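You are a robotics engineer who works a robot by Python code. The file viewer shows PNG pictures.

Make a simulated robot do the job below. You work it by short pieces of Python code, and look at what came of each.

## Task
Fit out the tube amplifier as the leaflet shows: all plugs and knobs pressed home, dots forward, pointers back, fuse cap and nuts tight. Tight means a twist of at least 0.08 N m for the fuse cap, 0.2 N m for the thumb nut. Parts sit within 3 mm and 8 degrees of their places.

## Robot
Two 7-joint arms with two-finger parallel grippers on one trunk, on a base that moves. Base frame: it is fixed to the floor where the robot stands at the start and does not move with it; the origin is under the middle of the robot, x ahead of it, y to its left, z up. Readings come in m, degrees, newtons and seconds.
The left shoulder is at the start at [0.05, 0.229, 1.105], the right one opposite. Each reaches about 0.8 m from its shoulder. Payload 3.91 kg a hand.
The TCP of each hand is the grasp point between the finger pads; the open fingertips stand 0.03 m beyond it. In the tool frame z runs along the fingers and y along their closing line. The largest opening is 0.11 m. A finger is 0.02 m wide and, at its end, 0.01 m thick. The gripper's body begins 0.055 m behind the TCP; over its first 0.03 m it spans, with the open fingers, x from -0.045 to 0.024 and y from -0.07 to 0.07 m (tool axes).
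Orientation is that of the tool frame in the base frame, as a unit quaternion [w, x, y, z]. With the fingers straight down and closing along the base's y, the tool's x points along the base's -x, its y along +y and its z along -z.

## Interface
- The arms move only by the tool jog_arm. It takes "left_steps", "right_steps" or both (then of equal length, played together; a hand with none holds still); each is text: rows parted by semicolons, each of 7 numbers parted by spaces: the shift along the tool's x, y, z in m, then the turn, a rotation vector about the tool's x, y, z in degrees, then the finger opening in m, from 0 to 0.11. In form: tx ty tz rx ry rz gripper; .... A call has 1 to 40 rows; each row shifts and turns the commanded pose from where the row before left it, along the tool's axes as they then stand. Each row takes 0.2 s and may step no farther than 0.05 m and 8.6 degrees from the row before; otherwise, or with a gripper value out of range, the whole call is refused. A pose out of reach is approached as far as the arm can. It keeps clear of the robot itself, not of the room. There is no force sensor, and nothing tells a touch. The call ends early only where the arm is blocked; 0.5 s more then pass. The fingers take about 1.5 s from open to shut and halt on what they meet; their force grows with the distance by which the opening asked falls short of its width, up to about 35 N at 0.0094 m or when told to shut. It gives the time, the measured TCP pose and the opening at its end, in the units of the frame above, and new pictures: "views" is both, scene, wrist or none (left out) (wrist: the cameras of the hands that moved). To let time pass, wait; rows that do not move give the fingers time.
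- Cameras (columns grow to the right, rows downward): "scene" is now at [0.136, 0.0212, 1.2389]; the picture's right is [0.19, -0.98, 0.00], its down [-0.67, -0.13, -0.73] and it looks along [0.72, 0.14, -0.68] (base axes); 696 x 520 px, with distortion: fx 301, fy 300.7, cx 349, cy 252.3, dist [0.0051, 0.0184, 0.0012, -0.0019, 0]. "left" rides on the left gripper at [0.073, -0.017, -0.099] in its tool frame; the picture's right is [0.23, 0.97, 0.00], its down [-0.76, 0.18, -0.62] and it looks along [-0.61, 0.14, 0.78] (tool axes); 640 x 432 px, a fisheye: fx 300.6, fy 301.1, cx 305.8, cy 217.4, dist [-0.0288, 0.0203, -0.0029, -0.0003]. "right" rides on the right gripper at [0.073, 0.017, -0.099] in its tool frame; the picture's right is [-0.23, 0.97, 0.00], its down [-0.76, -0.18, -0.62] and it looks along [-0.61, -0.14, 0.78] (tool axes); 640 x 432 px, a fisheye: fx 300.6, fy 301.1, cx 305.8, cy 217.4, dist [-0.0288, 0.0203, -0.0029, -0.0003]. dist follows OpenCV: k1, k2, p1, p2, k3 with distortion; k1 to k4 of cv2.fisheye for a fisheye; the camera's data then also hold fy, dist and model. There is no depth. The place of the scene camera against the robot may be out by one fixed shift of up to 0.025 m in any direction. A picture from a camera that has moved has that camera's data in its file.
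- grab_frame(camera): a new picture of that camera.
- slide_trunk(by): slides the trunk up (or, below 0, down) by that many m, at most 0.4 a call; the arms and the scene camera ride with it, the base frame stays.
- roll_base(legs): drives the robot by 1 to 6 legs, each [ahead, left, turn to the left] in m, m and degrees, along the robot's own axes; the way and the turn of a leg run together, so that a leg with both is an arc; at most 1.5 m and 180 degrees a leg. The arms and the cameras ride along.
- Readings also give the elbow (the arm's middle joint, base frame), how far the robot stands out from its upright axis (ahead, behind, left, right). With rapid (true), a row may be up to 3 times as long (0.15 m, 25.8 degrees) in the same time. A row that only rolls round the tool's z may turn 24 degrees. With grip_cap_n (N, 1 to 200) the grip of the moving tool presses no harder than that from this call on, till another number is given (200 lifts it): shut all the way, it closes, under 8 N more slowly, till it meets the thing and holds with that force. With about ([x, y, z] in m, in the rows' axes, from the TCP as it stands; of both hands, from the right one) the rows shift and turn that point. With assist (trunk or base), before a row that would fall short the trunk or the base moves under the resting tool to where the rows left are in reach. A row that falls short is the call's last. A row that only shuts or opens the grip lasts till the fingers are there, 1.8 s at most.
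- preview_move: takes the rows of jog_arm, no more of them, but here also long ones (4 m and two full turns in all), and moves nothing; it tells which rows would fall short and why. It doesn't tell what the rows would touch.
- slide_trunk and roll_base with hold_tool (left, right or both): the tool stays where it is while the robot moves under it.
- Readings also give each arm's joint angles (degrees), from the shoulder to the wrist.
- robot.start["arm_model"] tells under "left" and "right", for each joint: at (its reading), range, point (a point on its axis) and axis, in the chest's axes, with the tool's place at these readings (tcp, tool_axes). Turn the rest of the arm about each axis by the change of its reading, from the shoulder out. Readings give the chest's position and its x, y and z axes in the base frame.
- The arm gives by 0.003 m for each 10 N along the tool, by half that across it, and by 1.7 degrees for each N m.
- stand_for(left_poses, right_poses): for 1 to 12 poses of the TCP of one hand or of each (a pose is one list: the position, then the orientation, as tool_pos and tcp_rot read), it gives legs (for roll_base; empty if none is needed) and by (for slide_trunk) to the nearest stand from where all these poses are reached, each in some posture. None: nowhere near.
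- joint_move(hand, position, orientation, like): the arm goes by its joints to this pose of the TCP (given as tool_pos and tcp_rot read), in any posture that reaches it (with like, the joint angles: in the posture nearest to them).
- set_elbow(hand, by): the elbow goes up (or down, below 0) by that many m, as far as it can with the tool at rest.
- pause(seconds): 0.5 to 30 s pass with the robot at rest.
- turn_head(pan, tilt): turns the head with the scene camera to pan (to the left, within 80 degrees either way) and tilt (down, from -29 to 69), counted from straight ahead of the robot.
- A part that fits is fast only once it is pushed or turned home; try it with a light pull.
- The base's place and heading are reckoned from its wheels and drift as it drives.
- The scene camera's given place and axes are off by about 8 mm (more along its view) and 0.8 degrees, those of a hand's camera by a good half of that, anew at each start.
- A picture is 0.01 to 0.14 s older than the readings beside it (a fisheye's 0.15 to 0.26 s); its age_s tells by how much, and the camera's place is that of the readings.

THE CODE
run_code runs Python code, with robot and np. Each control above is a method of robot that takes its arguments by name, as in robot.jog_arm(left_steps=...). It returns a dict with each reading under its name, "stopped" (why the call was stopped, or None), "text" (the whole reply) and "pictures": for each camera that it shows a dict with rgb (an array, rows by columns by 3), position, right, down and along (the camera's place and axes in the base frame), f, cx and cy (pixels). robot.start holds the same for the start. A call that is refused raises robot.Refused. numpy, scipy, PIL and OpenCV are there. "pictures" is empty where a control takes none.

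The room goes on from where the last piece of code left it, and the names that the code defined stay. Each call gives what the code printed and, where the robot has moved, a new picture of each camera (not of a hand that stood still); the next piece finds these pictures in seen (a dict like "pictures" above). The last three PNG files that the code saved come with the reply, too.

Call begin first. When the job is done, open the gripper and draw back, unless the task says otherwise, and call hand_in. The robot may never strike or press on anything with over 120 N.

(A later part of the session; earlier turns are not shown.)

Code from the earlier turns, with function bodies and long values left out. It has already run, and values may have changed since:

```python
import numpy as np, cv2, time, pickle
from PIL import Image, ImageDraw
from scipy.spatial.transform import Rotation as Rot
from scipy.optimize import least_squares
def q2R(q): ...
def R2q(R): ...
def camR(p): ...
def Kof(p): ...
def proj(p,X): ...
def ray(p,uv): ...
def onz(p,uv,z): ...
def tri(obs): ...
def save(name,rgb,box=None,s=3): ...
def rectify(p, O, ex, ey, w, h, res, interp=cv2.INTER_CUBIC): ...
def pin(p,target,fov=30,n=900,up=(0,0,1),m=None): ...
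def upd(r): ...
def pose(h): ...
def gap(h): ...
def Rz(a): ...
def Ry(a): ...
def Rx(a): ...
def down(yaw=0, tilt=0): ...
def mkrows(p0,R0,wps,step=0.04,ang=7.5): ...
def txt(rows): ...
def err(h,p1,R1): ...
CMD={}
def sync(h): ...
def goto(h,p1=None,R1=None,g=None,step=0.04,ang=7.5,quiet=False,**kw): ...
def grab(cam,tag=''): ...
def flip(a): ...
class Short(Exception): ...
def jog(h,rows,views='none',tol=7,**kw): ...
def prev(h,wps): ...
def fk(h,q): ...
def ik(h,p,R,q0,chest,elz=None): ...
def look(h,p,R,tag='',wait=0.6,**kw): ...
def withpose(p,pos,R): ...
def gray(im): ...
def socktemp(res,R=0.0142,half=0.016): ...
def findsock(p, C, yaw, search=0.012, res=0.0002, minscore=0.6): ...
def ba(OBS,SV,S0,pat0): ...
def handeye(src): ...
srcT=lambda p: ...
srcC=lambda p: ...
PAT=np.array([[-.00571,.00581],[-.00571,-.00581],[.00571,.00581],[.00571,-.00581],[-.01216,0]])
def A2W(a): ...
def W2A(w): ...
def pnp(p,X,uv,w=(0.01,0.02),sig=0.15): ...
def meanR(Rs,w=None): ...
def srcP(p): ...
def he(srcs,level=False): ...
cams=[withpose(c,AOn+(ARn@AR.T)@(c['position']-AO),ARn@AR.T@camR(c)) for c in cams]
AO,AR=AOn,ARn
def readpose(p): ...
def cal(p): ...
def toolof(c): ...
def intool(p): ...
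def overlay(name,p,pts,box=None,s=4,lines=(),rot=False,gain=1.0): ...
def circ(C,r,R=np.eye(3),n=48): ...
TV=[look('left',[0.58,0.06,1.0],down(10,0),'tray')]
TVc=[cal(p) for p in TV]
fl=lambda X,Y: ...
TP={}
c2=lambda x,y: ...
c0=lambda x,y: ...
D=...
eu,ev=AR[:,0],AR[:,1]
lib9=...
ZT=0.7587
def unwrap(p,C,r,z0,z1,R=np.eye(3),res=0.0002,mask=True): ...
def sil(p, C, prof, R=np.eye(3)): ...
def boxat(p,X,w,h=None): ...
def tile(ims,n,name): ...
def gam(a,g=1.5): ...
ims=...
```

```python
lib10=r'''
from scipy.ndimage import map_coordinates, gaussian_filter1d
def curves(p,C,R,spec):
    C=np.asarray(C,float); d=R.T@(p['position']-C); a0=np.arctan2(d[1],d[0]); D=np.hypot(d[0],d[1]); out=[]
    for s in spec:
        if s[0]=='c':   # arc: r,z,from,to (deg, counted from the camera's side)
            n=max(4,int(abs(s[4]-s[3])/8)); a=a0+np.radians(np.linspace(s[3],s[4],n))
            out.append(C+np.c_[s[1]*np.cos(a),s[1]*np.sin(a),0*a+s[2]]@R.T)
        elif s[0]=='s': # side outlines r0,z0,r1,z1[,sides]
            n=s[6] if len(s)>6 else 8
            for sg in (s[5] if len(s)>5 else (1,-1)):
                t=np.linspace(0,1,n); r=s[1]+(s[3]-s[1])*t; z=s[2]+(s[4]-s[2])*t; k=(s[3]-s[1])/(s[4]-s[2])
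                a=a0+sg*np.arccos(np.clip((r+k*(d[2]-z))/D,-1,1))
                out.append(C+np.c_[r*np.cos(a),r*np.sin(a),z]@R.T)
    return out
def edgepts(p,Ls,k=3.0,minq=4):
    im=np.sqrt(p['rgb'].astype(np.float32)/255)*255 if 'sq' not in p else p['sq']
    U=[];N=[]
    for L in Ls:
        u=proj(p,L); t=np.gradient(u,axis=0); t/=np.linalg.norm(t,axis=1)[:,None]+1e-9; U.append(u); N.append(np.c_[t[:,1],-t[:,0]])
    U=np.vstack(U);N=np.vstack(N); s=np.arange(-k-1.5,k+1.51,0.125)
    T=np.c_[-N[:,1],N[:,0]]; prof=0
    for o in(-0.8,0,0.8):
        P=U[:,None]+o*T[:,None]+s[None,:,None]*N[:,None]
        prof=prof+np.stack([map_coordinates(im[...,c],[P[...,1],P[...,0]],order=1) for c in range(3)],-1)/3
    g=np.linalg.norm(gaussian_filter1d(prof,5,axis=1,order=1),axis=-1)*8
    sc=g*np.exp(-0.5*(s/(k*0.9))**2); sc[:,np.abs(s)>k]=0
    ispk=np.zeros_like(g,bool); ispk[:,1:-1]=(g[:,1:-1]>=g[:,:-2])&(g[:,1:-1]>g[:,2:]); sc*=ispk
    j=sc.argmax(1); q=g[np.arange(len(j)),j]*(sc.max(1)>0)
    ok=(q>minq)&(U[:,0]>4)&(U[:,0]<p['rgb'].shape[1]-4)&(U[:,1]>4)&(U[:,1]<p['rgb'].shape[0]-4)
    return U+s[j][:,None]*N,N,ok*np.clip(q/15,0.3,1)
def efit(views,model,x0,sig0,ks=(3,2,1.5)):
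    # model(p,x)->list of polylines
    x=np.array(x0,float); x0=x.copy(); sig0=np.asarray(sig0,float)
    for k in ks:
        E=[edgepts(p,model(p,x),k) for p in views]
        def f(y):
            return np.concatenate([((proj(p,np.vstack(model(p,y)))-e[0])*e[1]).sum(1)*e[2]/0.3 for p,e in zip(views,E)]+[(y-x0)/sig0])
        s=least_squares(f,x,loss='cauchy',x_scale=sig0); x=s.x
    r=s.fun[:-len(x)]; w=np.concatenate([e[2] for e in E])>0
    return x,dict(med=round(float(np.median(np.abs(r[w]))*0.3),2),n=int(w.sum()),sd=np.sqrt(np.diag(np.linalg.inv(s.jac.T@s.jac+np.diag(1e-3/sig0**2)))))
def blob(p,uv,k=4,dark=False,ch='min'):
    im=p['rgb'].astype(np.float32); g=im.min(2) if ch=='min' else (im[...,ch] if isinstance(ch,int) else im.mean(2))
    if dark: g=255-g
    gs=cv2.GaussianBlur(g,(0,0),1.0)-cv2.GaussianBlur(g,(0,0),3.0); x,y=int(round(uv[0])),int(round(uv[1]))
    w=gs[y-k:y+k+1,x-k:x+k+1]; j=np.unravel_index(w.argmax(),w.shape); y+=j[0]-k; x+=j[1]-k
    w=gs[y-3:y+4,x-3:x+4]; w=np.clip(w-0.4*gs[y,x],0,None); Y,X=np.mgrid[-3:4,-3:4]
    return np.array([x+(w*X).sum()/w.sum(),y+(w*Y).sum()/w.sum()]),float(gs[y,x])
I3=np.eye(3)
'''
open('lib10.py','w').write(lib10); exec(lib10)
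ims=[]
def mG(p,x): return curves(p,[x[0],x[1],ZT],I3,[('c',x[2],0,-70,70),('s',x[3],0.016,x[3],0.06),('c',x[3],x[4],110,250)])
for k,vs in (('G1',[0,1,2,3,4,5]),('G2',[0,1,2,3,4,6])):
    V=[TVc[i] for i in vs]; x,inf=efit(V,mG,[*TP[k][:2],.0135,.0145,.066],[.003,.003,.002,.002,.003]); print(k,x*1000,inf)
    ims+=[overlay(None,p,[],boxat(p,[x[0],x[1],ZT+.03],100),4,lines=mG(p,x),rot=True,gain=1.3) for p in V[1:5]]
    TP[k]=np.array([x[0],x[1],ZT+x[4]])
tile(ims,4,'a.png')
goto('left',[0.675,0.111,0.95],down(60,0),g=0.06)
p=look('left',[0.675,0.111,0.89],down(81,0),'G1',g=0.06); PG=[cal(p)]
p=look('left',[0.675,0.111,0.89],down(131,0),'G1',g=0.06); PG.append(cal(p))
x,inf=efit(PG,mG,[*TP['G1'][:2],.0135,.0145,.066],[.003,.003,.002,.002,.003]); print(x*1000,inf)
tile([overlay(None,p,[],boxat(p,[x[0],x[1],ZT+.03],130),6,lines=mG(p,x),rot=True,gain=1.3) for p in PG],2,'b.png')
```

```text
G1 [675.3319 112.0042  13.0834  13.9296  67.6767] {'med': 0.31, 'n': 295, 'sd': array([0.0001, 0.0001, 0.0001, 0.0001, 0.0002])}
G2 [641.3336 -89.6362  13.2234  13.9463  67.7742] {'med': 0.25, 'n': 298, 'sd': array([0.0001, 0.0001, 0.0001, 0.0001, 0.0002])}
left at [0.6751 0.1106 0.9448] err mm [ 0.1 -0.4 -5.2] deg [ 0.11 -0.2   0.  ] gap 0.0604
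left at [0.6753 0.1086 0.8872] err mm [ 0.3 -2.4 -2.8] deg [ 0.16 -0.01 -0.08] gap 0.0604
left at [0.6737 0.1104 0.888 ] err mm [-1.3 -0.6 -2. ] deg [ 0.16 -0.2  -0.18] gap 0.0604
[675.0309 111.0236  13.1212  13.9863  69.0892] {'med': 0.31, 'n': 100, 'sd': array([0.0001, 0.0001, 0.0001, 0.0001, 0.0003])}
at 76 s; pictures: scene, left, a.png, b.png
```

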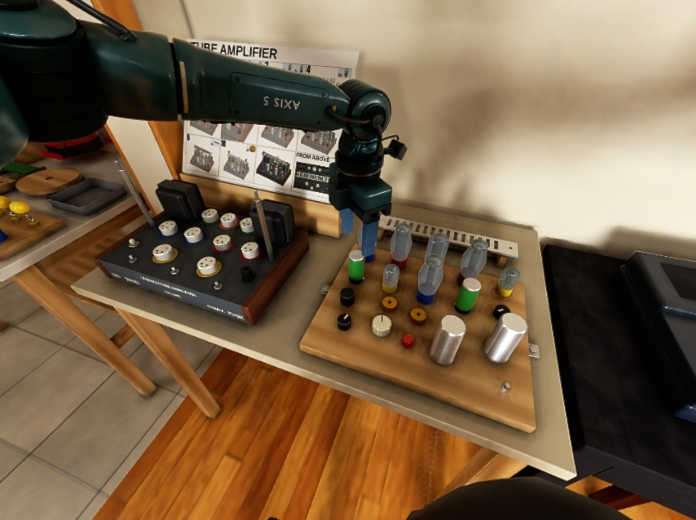

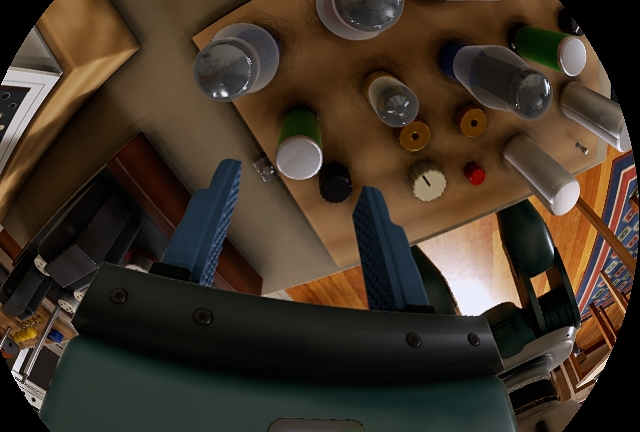

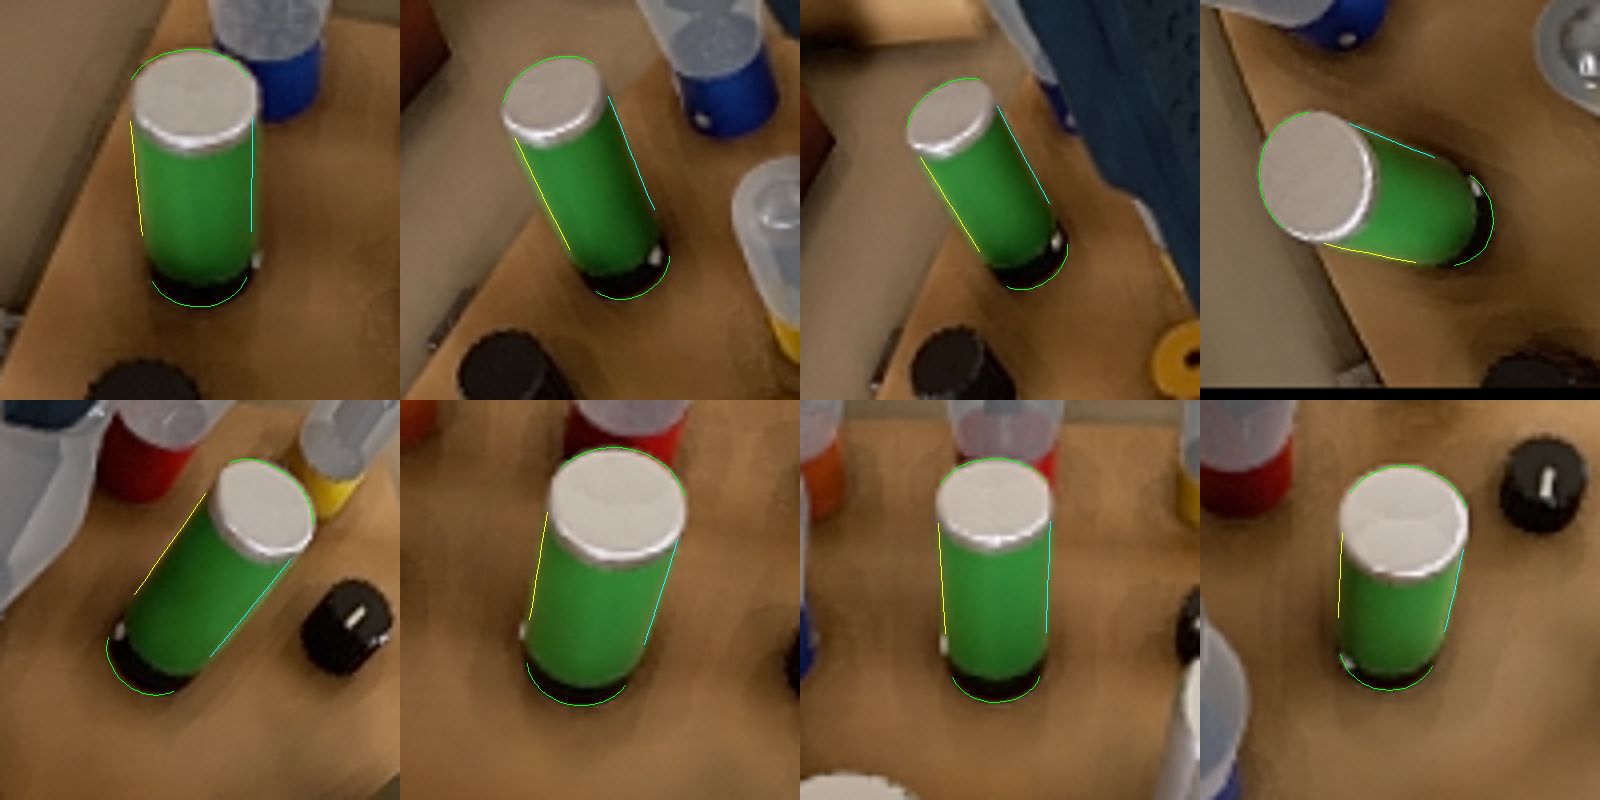

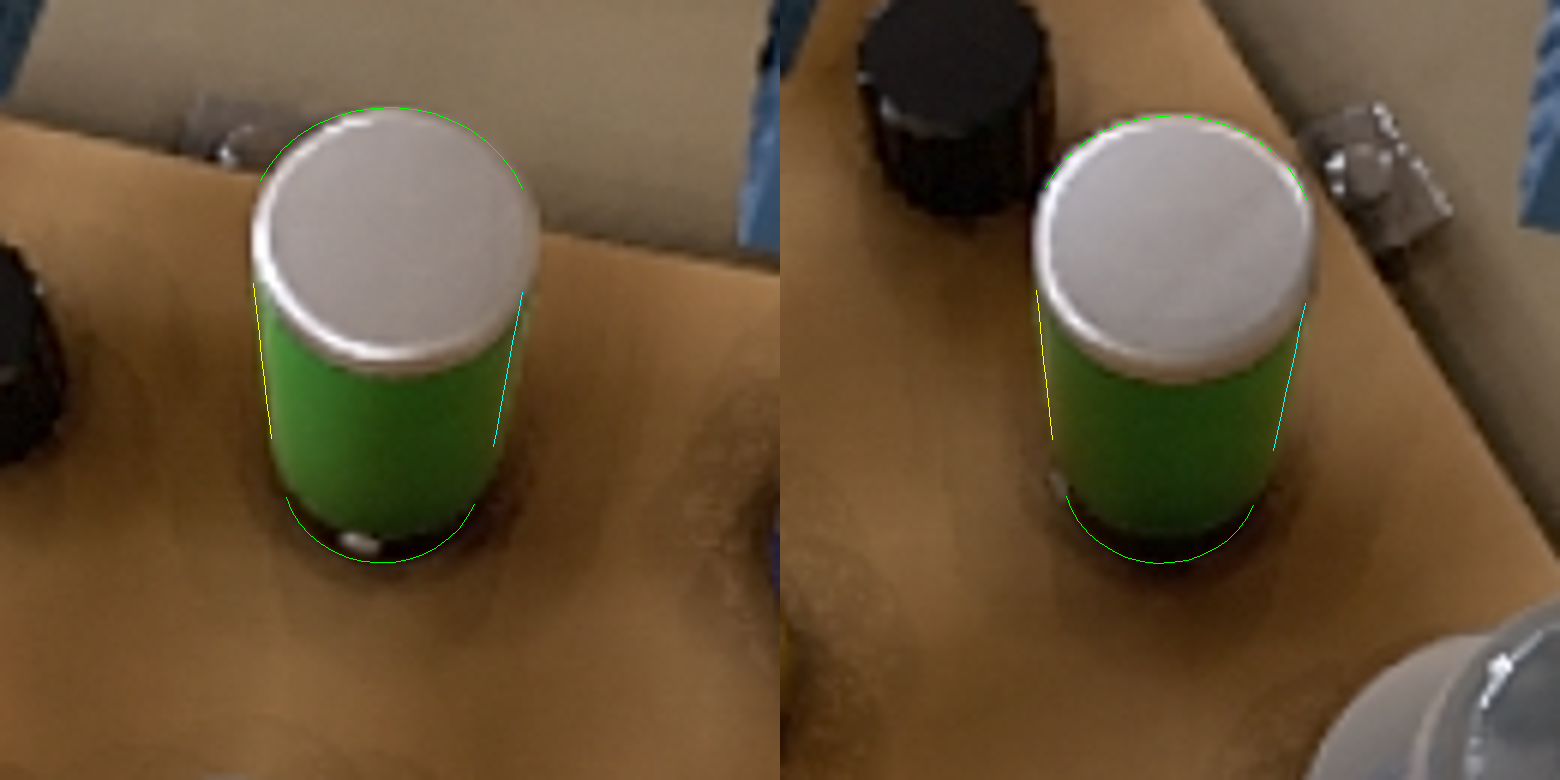

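```python
CMD['left']=(CMD['left'][0]+np.array([-0.0008,-0.0001,-0.0024]),Rz(-0.16)@CMD['left'][1])
TP['G1'][:2]=[0.6752,0.1115]
goto('left',[0.6752,0.1115,0.88],down(131,0),g=0.046)
p=look('left',[0.6752,0.1115,ZT+0.060],down(131,0),'G1',step=0.015); c=cal(p)
def mG(p,x): return curves(p,[x[0],x[1],x[2]],I3,[('c',.0135,0,-60,60),('c',.0147,.0645,-70,70),('c',.0145,.067,110,250)])
x,inf=efit([c],mG,[*TP['G1'][:2],ZT],[.003,.003,.0005]); print(x*1000,inf)
P,R=toolof(c); print('in tool',1000*R.T@(x-P))
overlay('a.png',c,[],boxat(c,[x[0],x[1],ZT+.04],220),5,lines=mG(c,x),rot=True,gain=1.3)
```

```text
left at [0.6751 0.112  0.8796] err mm [-0.1  0.5 -0.4] deg [ 0.27 -0.25  0.07] gap 0.0464
left at [0.6756 0.112  0.8168] err mm [ 0.4  0.5 -1.9] deg [ 0.31 -0.14  0.07] gap 0.0464
[675.6178 111.7614 759.1658] {'med': 0.31, 'n': 49, 'sd': array([0.0001, 0.0001, 0.0002])}
in tool [ 0.2405  0.4217 58.0561]
at 79 s; pictures: scene, left, a.png
```

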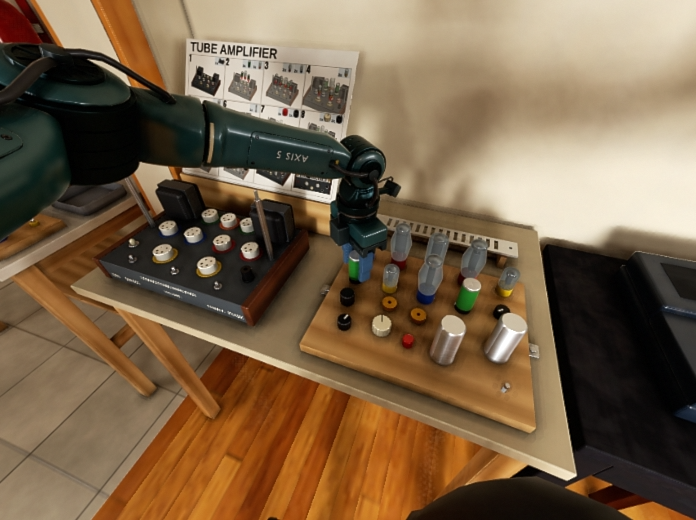

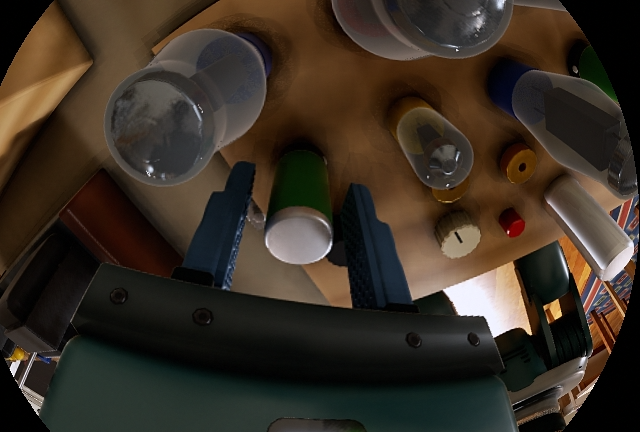

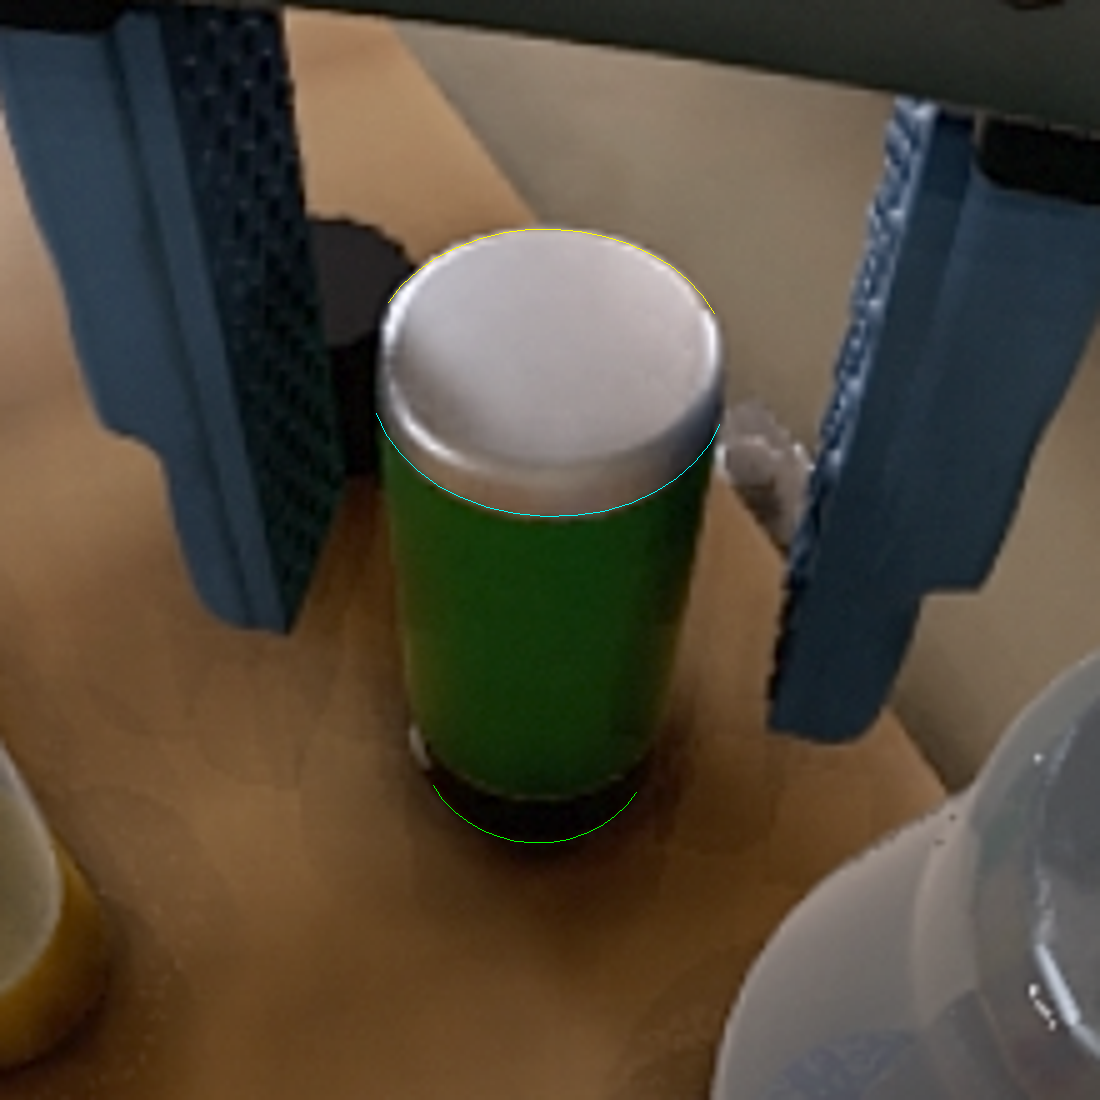

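```python
def grip(h,g,cap=None,wait=0.5):
    kw={} if cap is None else dict(grip_cap_n=cap)
    jog(h,[[0,0,0,0,0,0,g]],**kw); upd(robot.pause(seconds=wait)); print('gap',gap(h))
def rel(h,d,**kw): return goto(h,CMD[h][0]+np.asarray(d,float),**kw)
pA=p
grip('left',0.0,cap=25); pB=grab('left','G1 closed')
rel('left',[0,0,0.006],step=0.003); rel('left',[0,0,0.024],step=0.006); upd(robot.pause(seconds=0.5)); pC=grab('left','G1 up')
rel('left',[0,0,0.06],step=0.02); upd(robot.pause(seconds=0.5)); pD=grab('left','G1 up')
tile([overlay(None,intool(p),[],(230,90,380,280),4,rot=True,gain=1.4) for p in (pB,pC,pD)],3,'a.png')
```

```text
gap 0.0282
left at [0.6745 0.1115 0.8247] err mm [-0.7  0.  -0. ] deg [ 0.27 -0.25  0.07] gap 0.0288
left at [0.6735 0.1102 0.8475] err mm [-1.7 -1.3 -1.2] deg [ 0.27 -0.25  0.07] gap 0.028
left at [0.676  0.1106 0.908 ] err mm [ 0.8 -0.9 -0.7] deg [0.1  0.21 0.07] gap 0.028
at 84 s; pictures: scene, left, a.png
```

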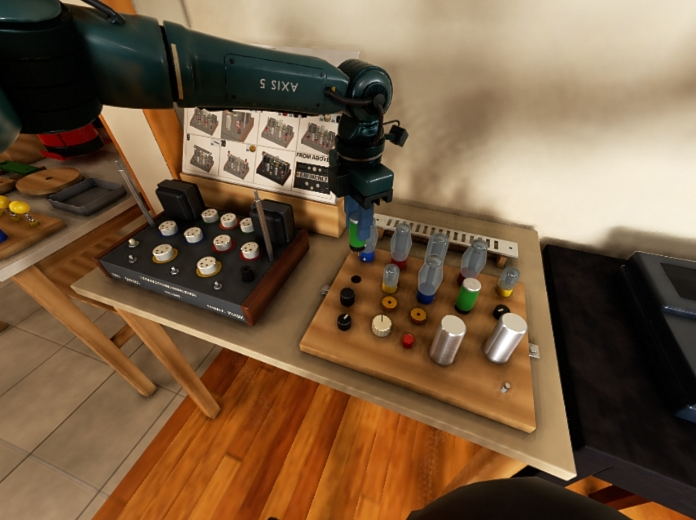

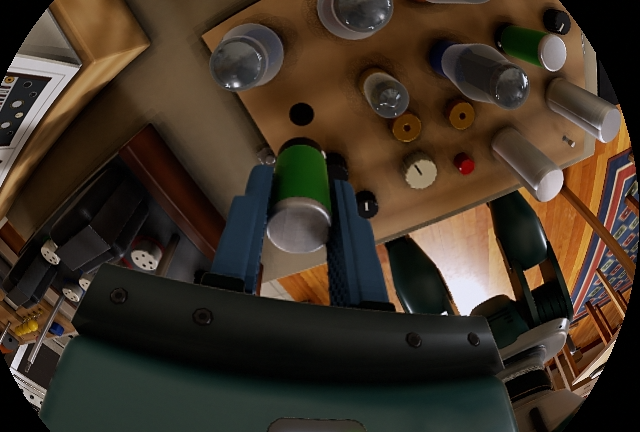

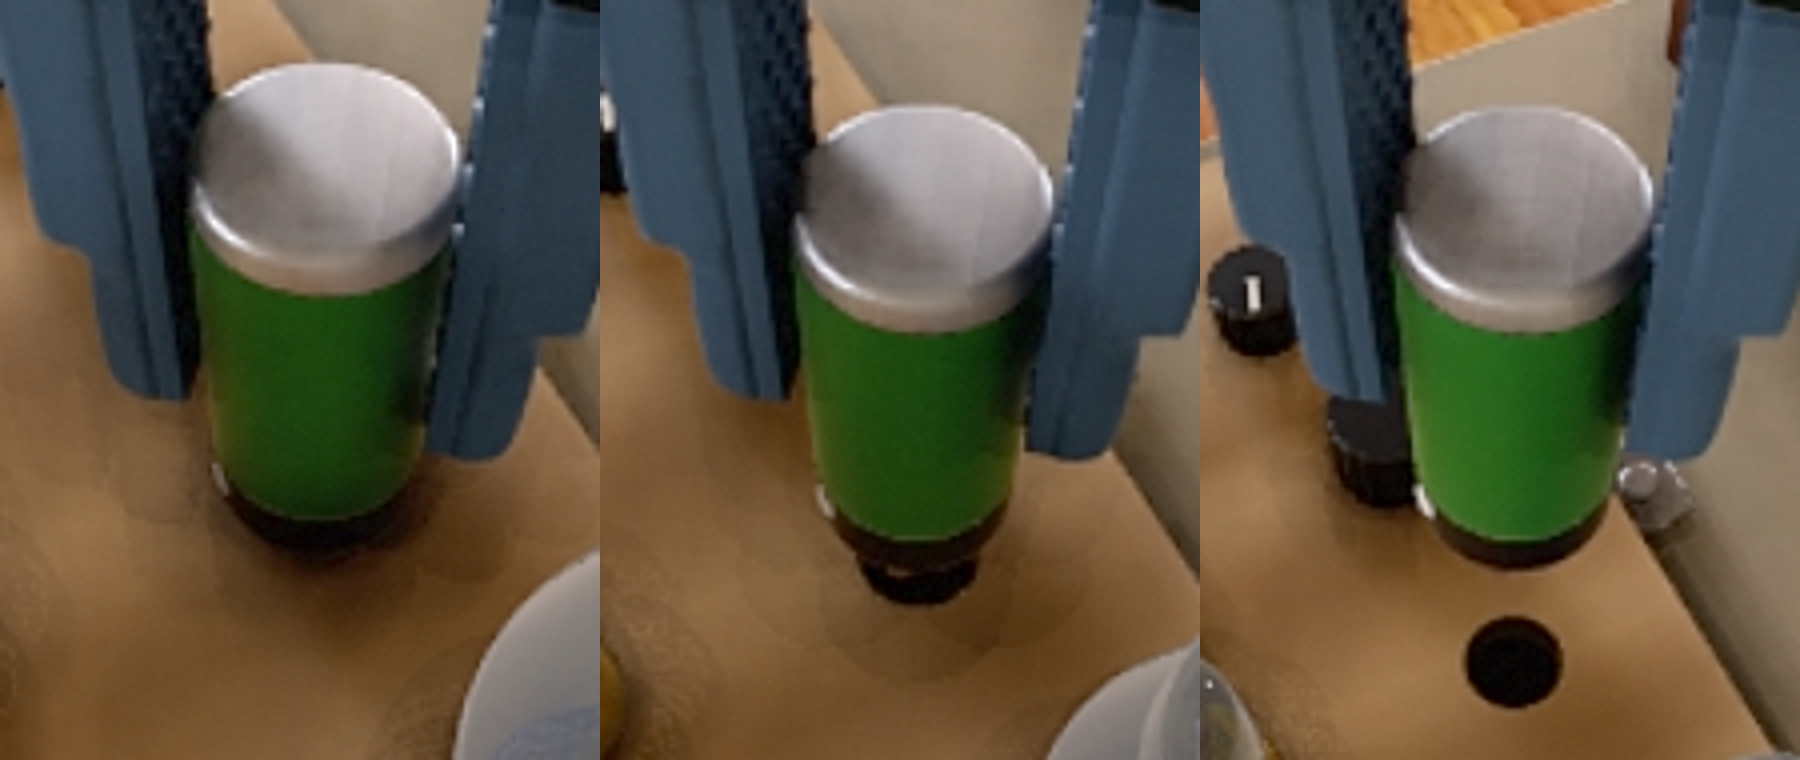

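```python
goto('left',[0.60,0.13,0.98],down(100,0))
print(Rx(-75)@down(0)[:,2])
for y in (0,-30,30):
    prev('left',[([0.43,0.13,1.10],Rx(-75)@down(y))])
```

```text
left at [0.5974 0.1303 0.9803] err mm [-2.6  0.3  0.3] deg [-0.15 -0.18 -0.02] gap 0.028
[ 0.     -0.9659 -0.2588]
every row is in reach
every row is in reach
every row is in reach
at 86 s; pictures: scene, left
```

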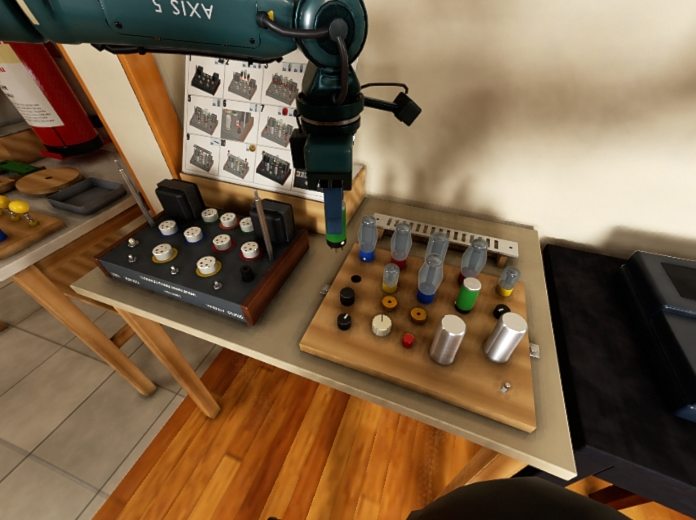

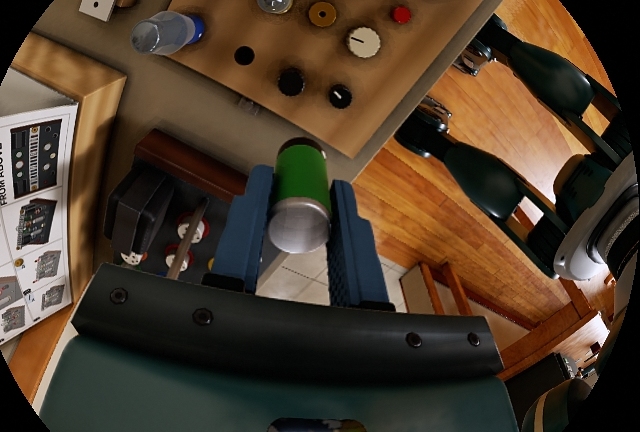

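```python
goto('left',[0.50,0.14,1.06],Rx(-40)@down(80))
IN=[]
for p,R in (([0.40,0.13,1.12],Rx(-80)@down(75)),([0.39,0.10,1.12],Rz(-20)@Rx(-100)@down(75))):
    r=prev('left',[(p,R)])
    if 'every row' in r['text']:
        a=look('left',p,R,'insp'); s=grab('scene'); IN.append((a,s)); print(a['q'])
        P,R=readpose(a); overlay('ab'[len(IN)-1]+'.png',s,[P],boxat(s,P+R[:,2]*0.04,260,160),6,gain=1.3)
```

```text
left at [0.498  0.1373 1.0605] err mm [-2.  -2.7  0.5] deg [ 0.14 -0.28  0.18] gap 0.028
every row is in reach
left at [0.3992 0.1288 1.1192] err mm [-0.8 -1.2 -0.8] deg [ 0.06 -0.22  0.03] gap 0.028
[88.9, 85.9, -76.8, 143.0, -18.4, 36.5, -77.8]
every row is in reach
left at [0.3894 0.0984 1.1196] err mm [-0.6 -1.6 -0.4] deg [-0.1  -0.2   0.15] gap 0.028
[74.4, 70.4, -78.6, 134.5, 6.5, 47.0, -112.8]
at 91 s; pictures: scene, left, a.png, b.png
```

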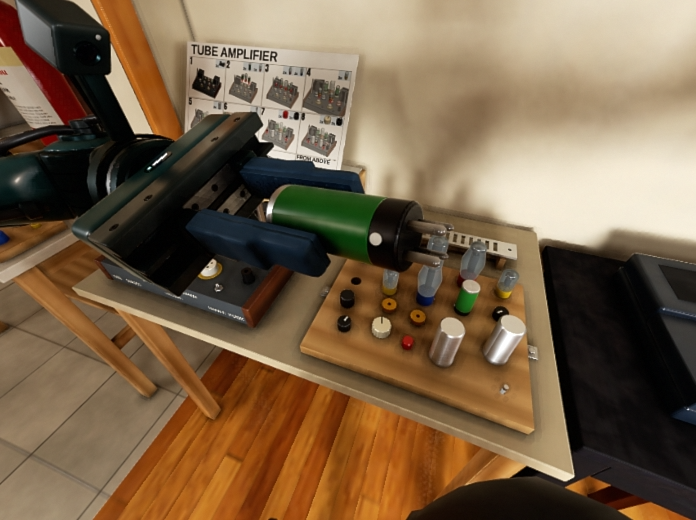

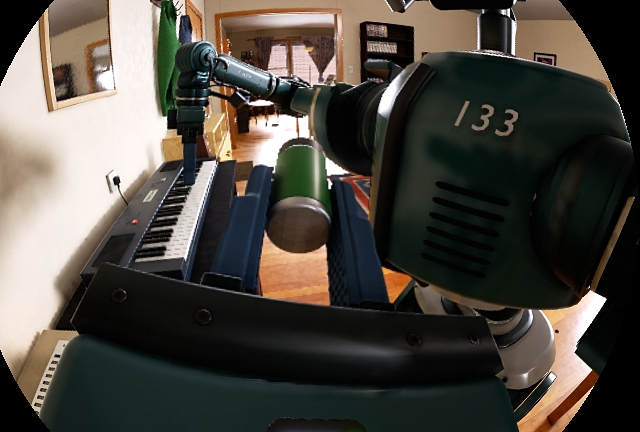

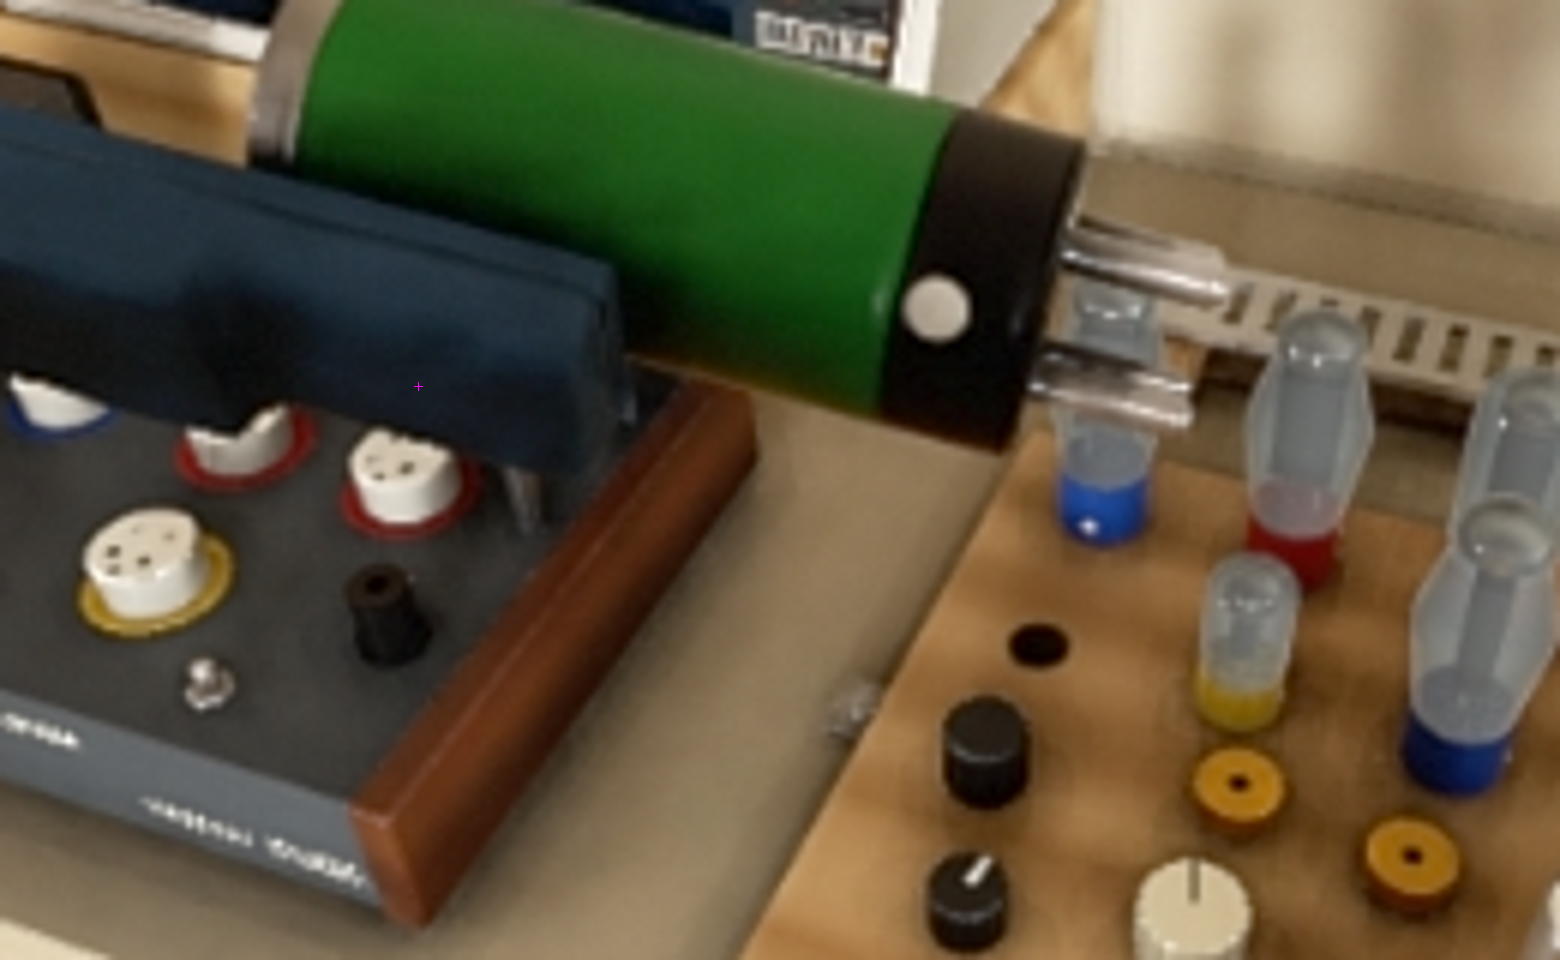

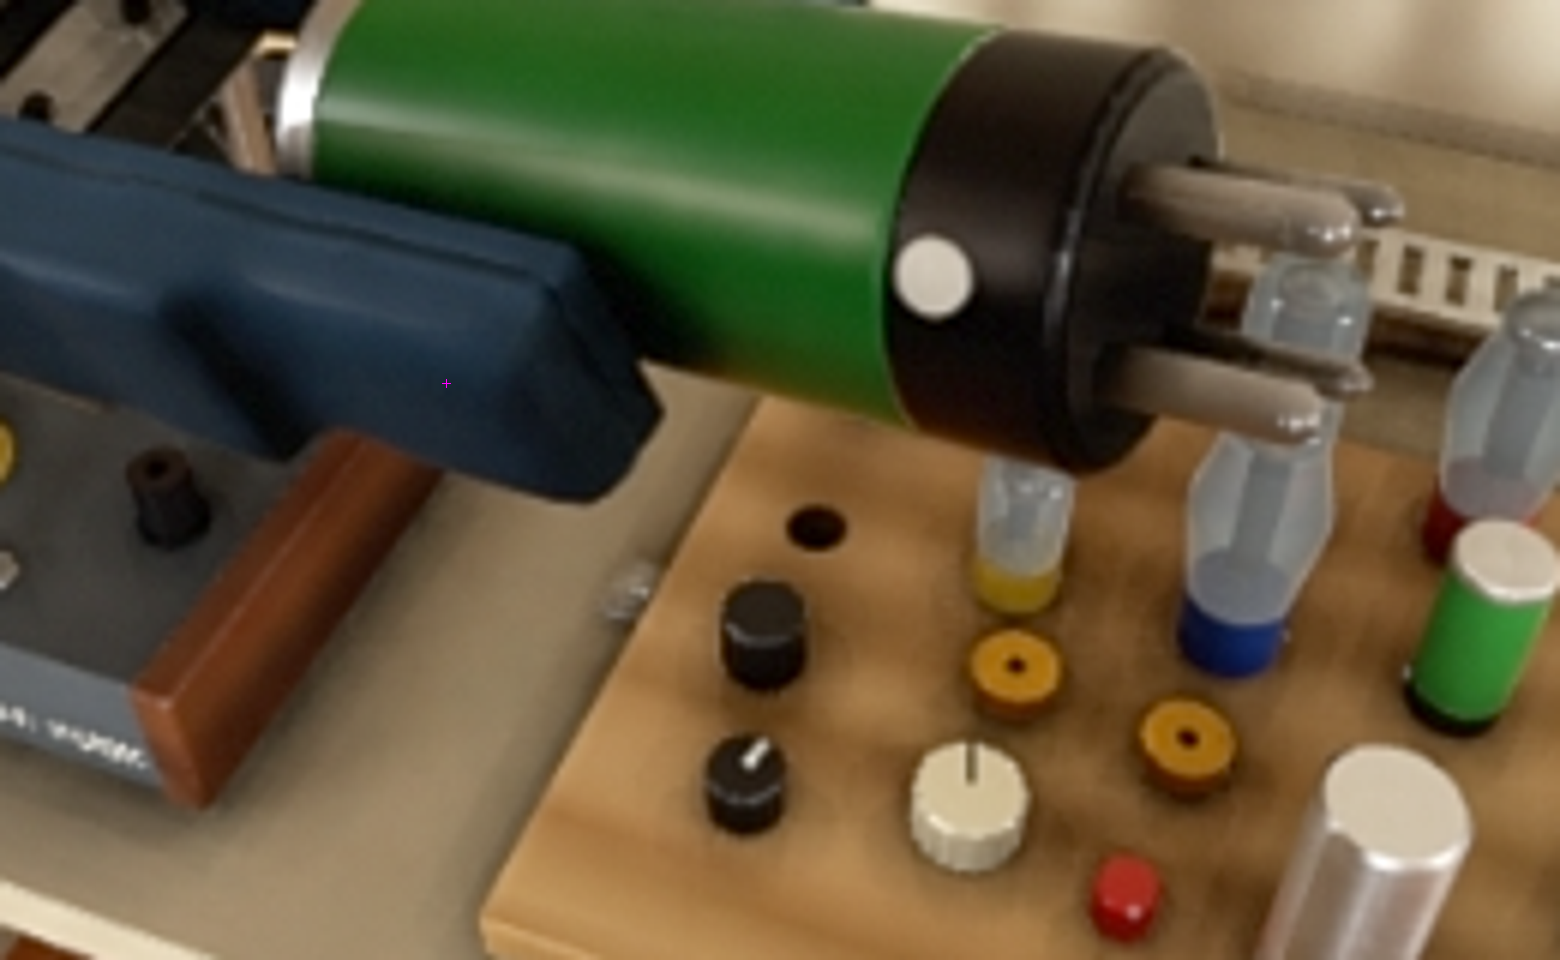

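```python
for p,R in (([0.40,0.10,1.12],Rz(-10)@Rx(-90)@down(30)),([0.39,0.09,1.13],Rz(-10)@Rx(-90)@down(120)),([0.42,0.05,1.10],Rz(10)@Rx(-80)@down(75)),([0.38,0.08,1.16],Rz(0)@Rx(-100)@down(90)),([0.42,0.12,1.08],Rz(-10)@Rx(-55)@down(70)),([0.44,0.10,1.16],Rz(-35)@Rx(-95)@down(70)),([0.38,0.04,1.08],Rz(-10)@Rx(-90)@down(70)),([0.40,0.10,1.12],Rz(-10)@Rx(-90)@down(75))):
    r=prev('left',[(p,R)])
    if 'every row' in r['text']:
        a=look('left',p,R,'insp'); s=grab('scene'); IN.append((a,s)); print(a['q'])
ims=[]
for a,s in IN:
    P,R=readpose(a); ims.append(overlay(None,s,[],boxat(s,P+R[:,2]*0.04+[0,0,0.02],200,150),2.5,gain=1.3)); print(boxat(s,P+R[:,2]*0.04+[0,0,0.02],200,150),s['position'])
tile(ims,3,'a.png')
```

```text
every row is in reach
left at [0.3992 0.0999 1.1193] err mm [-0.8 -0.1 -0.7] deg [ 0.09  0.02 -0.02] gap 0.028
[72.1, 74.9, -68.8, 138.6, -8.1, 37.5, -139.8]
every row is in reach
left at [0.3897 0.0881 1.1287] err mm [-0.3 -1.9 -1.3] deg [0.09 0.02 0.12] gap 0.028
[89.1, 74.8, -85.4, 140.9, -1.1, 33.9, -55.4]
left hand would fall short: row 2 (row 2: joint 4 at its end (1 is at the shoulder); short by 0.025 m and 21.0 degrees; the last pose is in reach with the trunk moved by -0.1 m; with assist the robot looks for a place from which the rows are in reach)
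left hand would fall short: row 1 (row 1: joint 4 at its end (1 is at the shoulder); short by 0.022 m and 22.0 degrees; the last pose is in reach with the trunk moved by -0.1 m; with assist the robot looks for a place from which the rows are in reach)
every row is in reach
left at [0.42   0.1188 1.0794] err mm [ 0.  -1.2 -0.6] deg [ 0.29  0.07 -0.24] gap 0.028
[103.9, 69.3, -86.2, 133.2, -39.7, 55.0, -63.7]
every row is in reach
left at [0.4408 0.0984 1.1604] err mm [ 0.8 -1.6  0.4] deg [-0.11 -0.04 -0.07] gap 0.028
[80.1, 55.2, -72.5, 113.7, -0.7, 66.9, -100.3]
every row is in reach
left at [0.3784 0.038  1.0787] err mm [-1.6 -2.  -1.3] deg [0.05 0.06 0.17] gap 0.028
[75.2, 62.9, -80.9, 143.0, -15.2, 20.8, -101.7]
every row is in reach
left at [0.3983 0.0989 1.1183] err mm [-1.7 -1.1 -1.7] deg [-0.07 -0.51  0.11] gap 0.028
[78.7, 75.1, -74.8, 139.0, -5.4, 36.6, -96.9]
(210, 152, 410, 302) [0.2685 0.0411 1.2413]
(250, 170, 450, 320) [0.2685 0.041  1.2453]
(258, 162, 458, 312) [0.2685 0.041  1.2453]
(277, 167, 477, 317) [0.2685 0.041  1.2487]
(226, 198, 426, 348) [0.2685 0.041  1.2393]
(257, 68, 457, 218) [0.2685 0.041  1.248 ]
(362, 247, 562, 397) [0.2685 0.041  1.2383]
(261, 157, 461, 307) [0.2685 0.0411 1.2398]
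at 106 s; pictures: scene, left, a.png
```

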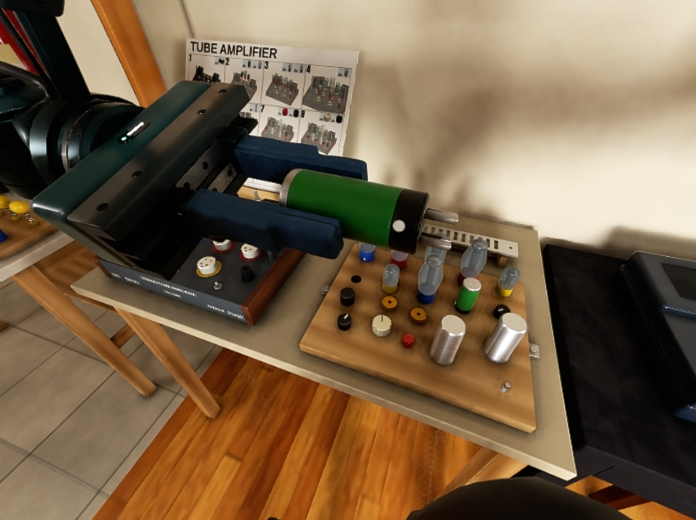

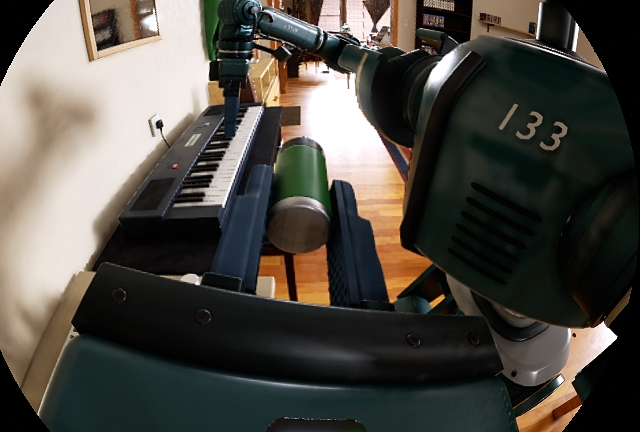

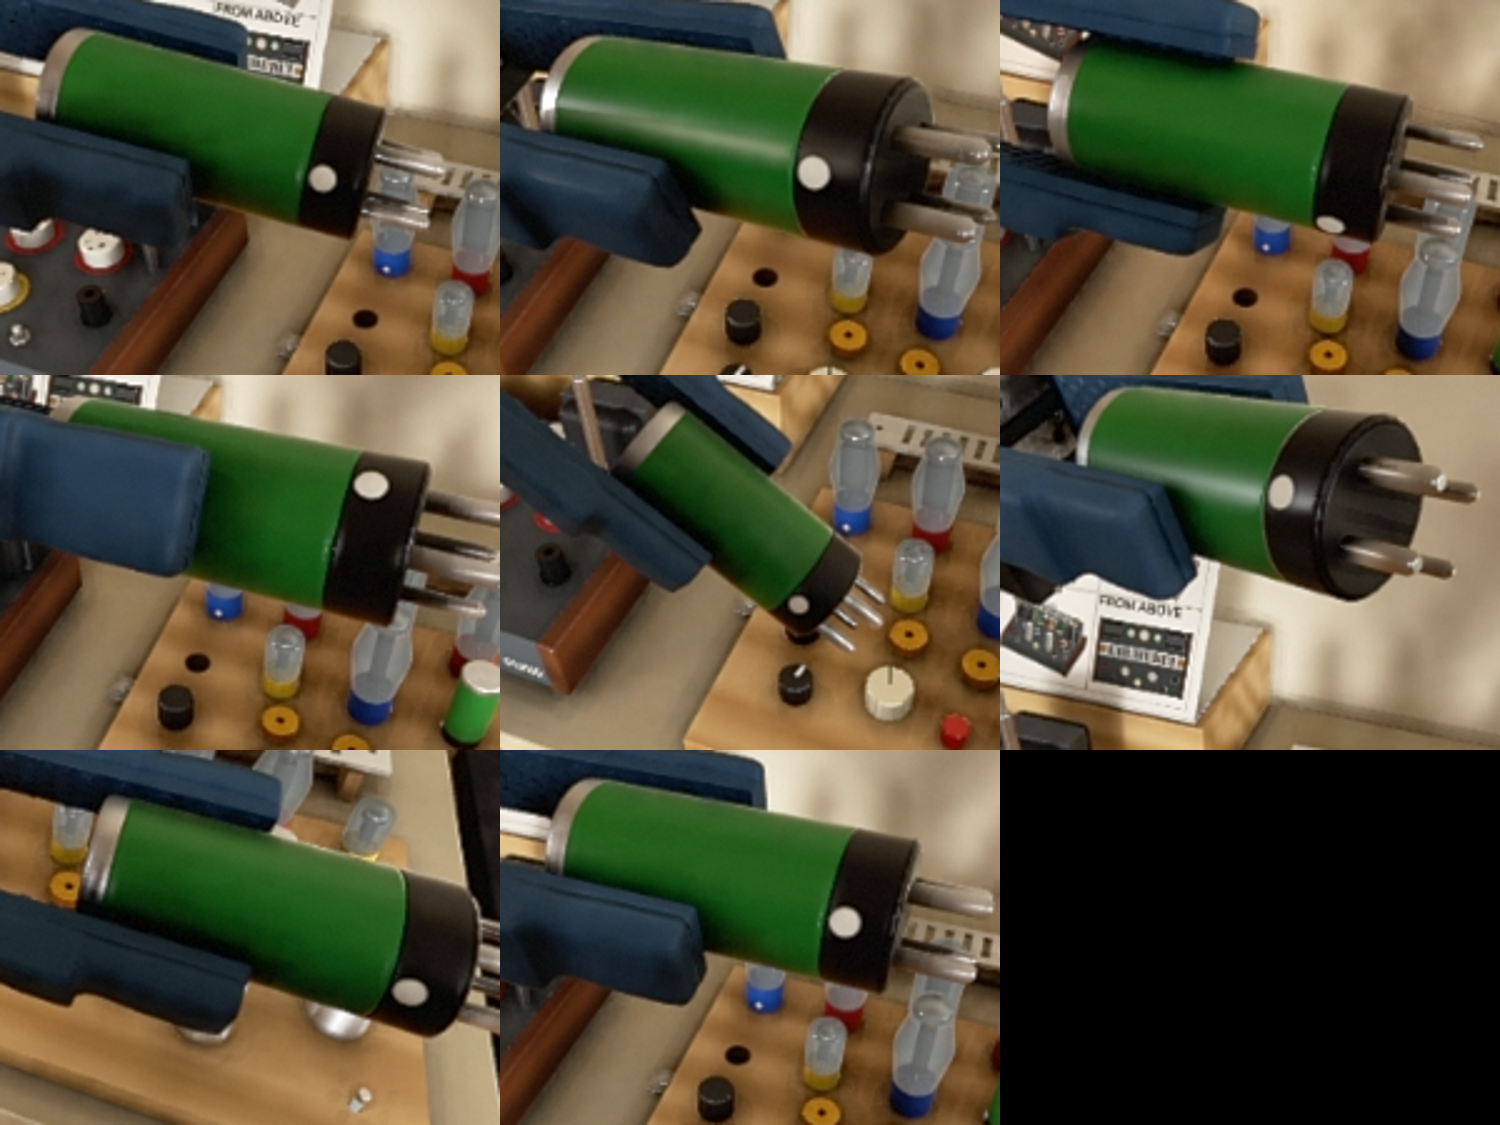

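```python
boxes=[boxat(s,readpose(a)[0]+readpose(a)[1][:,2]*0.04+[0,0,0.02],200,150) for a,s in IN]
dots=[(322,178),(814-500,172),(1330-1000,224),(371,485-375),(799-500,604-375),(1282-1000,491-375),(410,992-750),(845-500,922-750)]
def bigblob(p,uv,r=9):
    g=p['rgb'].astype(float)[...,2]; x,y=uv
    for it in range(3):
        xi,yi=int(round(x)),int(round(y)); w=g[yi-r:yi+r+1,xi-r:xi+r+1]; Y,X=np.mgrid[-r:r+1,-r:r+1]
        m=(w>0.55*w[r,r]).astype(np.uint8); n,lab=cv2.connectedComponents(m); m=cv2.dilate((lab==lab[r,r]).astype(np.uint8),np.ones((3,3)))
        wt=np.clip((w/w[r,r]-0.3)/0.6,0,1)*m; x,y=xi+(wt*X).sum()/wt.sum(),yi+(wt*Y).sum()/wt.sum()
    return np.array([x,y])
DU=[bigblob(s,(b[0]+d[0]/2.5,b[1]+d[1]/2.5)) for (a,s),b,d in zip(IN,boxes,dots)]
sl=IN[-1][1]
far=[(TP['N1'],blob(sl,(389.5,301),2,True,0)[0]),(TP['N2'],blob(sl,(419,313.5),2,True,0)[0]),(np.r_[0.6752,0.1115,ZT],bigblob(dict(rgb=255-sl['rgb'][...,::-1]),(356,279),7)),(TP['S1'],(452.7,325.5)),(TP['S2'],(513.5,322.3)),(TP['trayFL'],(299,345))]
def scal(s,x=None):
    x=SX if x is None else x
    return withpose(s,s['position']+x[:3],Rot.from_rotvec(x[3:6]).as_matrix()@camR(s))
def f(x):
    r=[]
    for (a,s),u in zip(IN,DU):
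        P,R=readpose(a); r+=list((proj(scal(s,x),P+R@x[6:9])[0]-u)/1.0)
    for X,u in far: r+=list((proj(scal(sl,x),X)[0]-u)/0.7)
    return np.array(r)
s_=least_squares(f,np.r_[np.zeros(6),0.01,0.01,0.055],x_scale=0.001,loss='soft_l1'); SX=s_.x; print(SX[:3]*1000,np.degrees(SX[3:6]),SX[6:]*1000); print(s_.fun.reshape(-1,2).round(1).T); print(np.sqrt(np.diag(np.linalg.inv(s_.jac.T@s_.jac)))*1000)
def sc_intool(a,s):
    P,R=readpose(a); c=scal(s); return withpose(s,R.T@(c['position']-P),R.T@camR(c))
print(np.degrees(np.arctan2(SX[7],SX[6])),np.hypot(*SX[6:8]))
print(proj(intool(pD),SX[6:9]),blob(pD,proj(intool(pD),SX[6:9])[0],3))
```

```text
[  4.872    4.4207 -38.4988] [ 0.3571 -0.7844 -0.166 ] [ 9.6152 10.7596 55.7683]
[[-0.1  0.8  0.2  2.8 -0.3 -0.1 -1.6 -1.9  0.1  0.1  0.2  0.3  0.3 -0.5]
 [ 0.4 -1.   0.5  0.7  0.6 -1.4 -0.3  0.5  0.6  0.5  1.2 -1.  -0.5 -1. ]]
[1.2984 1.9971 0.945  3.2713 2.8799 4.8643 0.6672 0.8566 1.4957]
48.21481273944295 0.014429872434494388
[[322.3163 153.2035]] (array([323.4244, 153.7048]), 79.43478393554688)
at 106 s; pictures: none, as the robot has not moved
```

```python
FL=np.diag([1.,-1,-1])   # part z up = tool -z ; part x = tool x
def partR(tx,ty,az=0): return Rot.from_rotvec([tx,ty,0]).as_matrix()@FL@Rz(az)
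VS=[]
for k,(a,s) in enumerate(IN):
    v=sc_intool(a,s); v['k']=k
    # shift so that the dot fits
    d=ray(v,DU[k])[0]; X=SX[6:9]; v=withpose(v,X-d*((X-v['position'])@d),camR(v)); VS.append(v)
def pinlines(p,C,R,Lp,rf=0.002,rt=0.0016):
    out=[]
    for (u,v),r in zip(PAT[:4],(rf,rf,rt,rt)):
        c=C+R@np.array([u,v,0]); out+=curves(p,c,R,[('s',r,-0.003,r,-Lp+r)])
        t=c+R@np.array([0,0,-Lp+r]); d=t-p['position']; d/=np.linalg.norm(d); e1=-R[:,2]+d*(d@R[:,2]); e1/=np.linalg.norm(e1); e2=np.cross(d,e1); a=np.linspace(-1.2,1.2,6)
        out.append(t+r*(np.cos(a)[:,None]*e1+np.sin(a)[:,None]*e2))
    return out
def mS(p,x,pins=False):
    C=x[:3]; R=partR(x[3],x[4]); r,hb,hg=x[5:8]
    L=curves(p,C,R,[('s',r,0.002,r,hb),('s',r,hb+.002,r,0.03),('c',r,hb,-70,70),('c',r,hg,-10,10),('c',r,0.0005,-50,50)])
    if pins: L+=pinlines(p,C,partR(x[3],x[4],180-48.2),0.014)
    return L
x0=[0,0,0.0645,0,0,0.0145,0.012,0.064]
x,inf=efit(VS,mS,x0,[.002,.002,.002,.03,.03,.001,.002,.002],ks=(4,3,2)); print(x*1000,inf)
tile([overlay(None,v,[],boxat(v,[0,0,0.04],190,130),4,lines=mS(v,x,True),gain=1.3) for v in [VS[i] for i in (0,2,3,5,6,7)]],2,'a.png')
xs=x
```

```text
[ 0.2126  0.0035 64.0981 -7.8771 -0.127  14.1365 11.7653 61.8149] {'med': 0.25, 'n': 517, 'sd': array([0.    , 0.    , 0.    , 0.0017, 0.0017, 0.    , 0.    , 0.0001])}
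at 106 s; pictures: a.png
```

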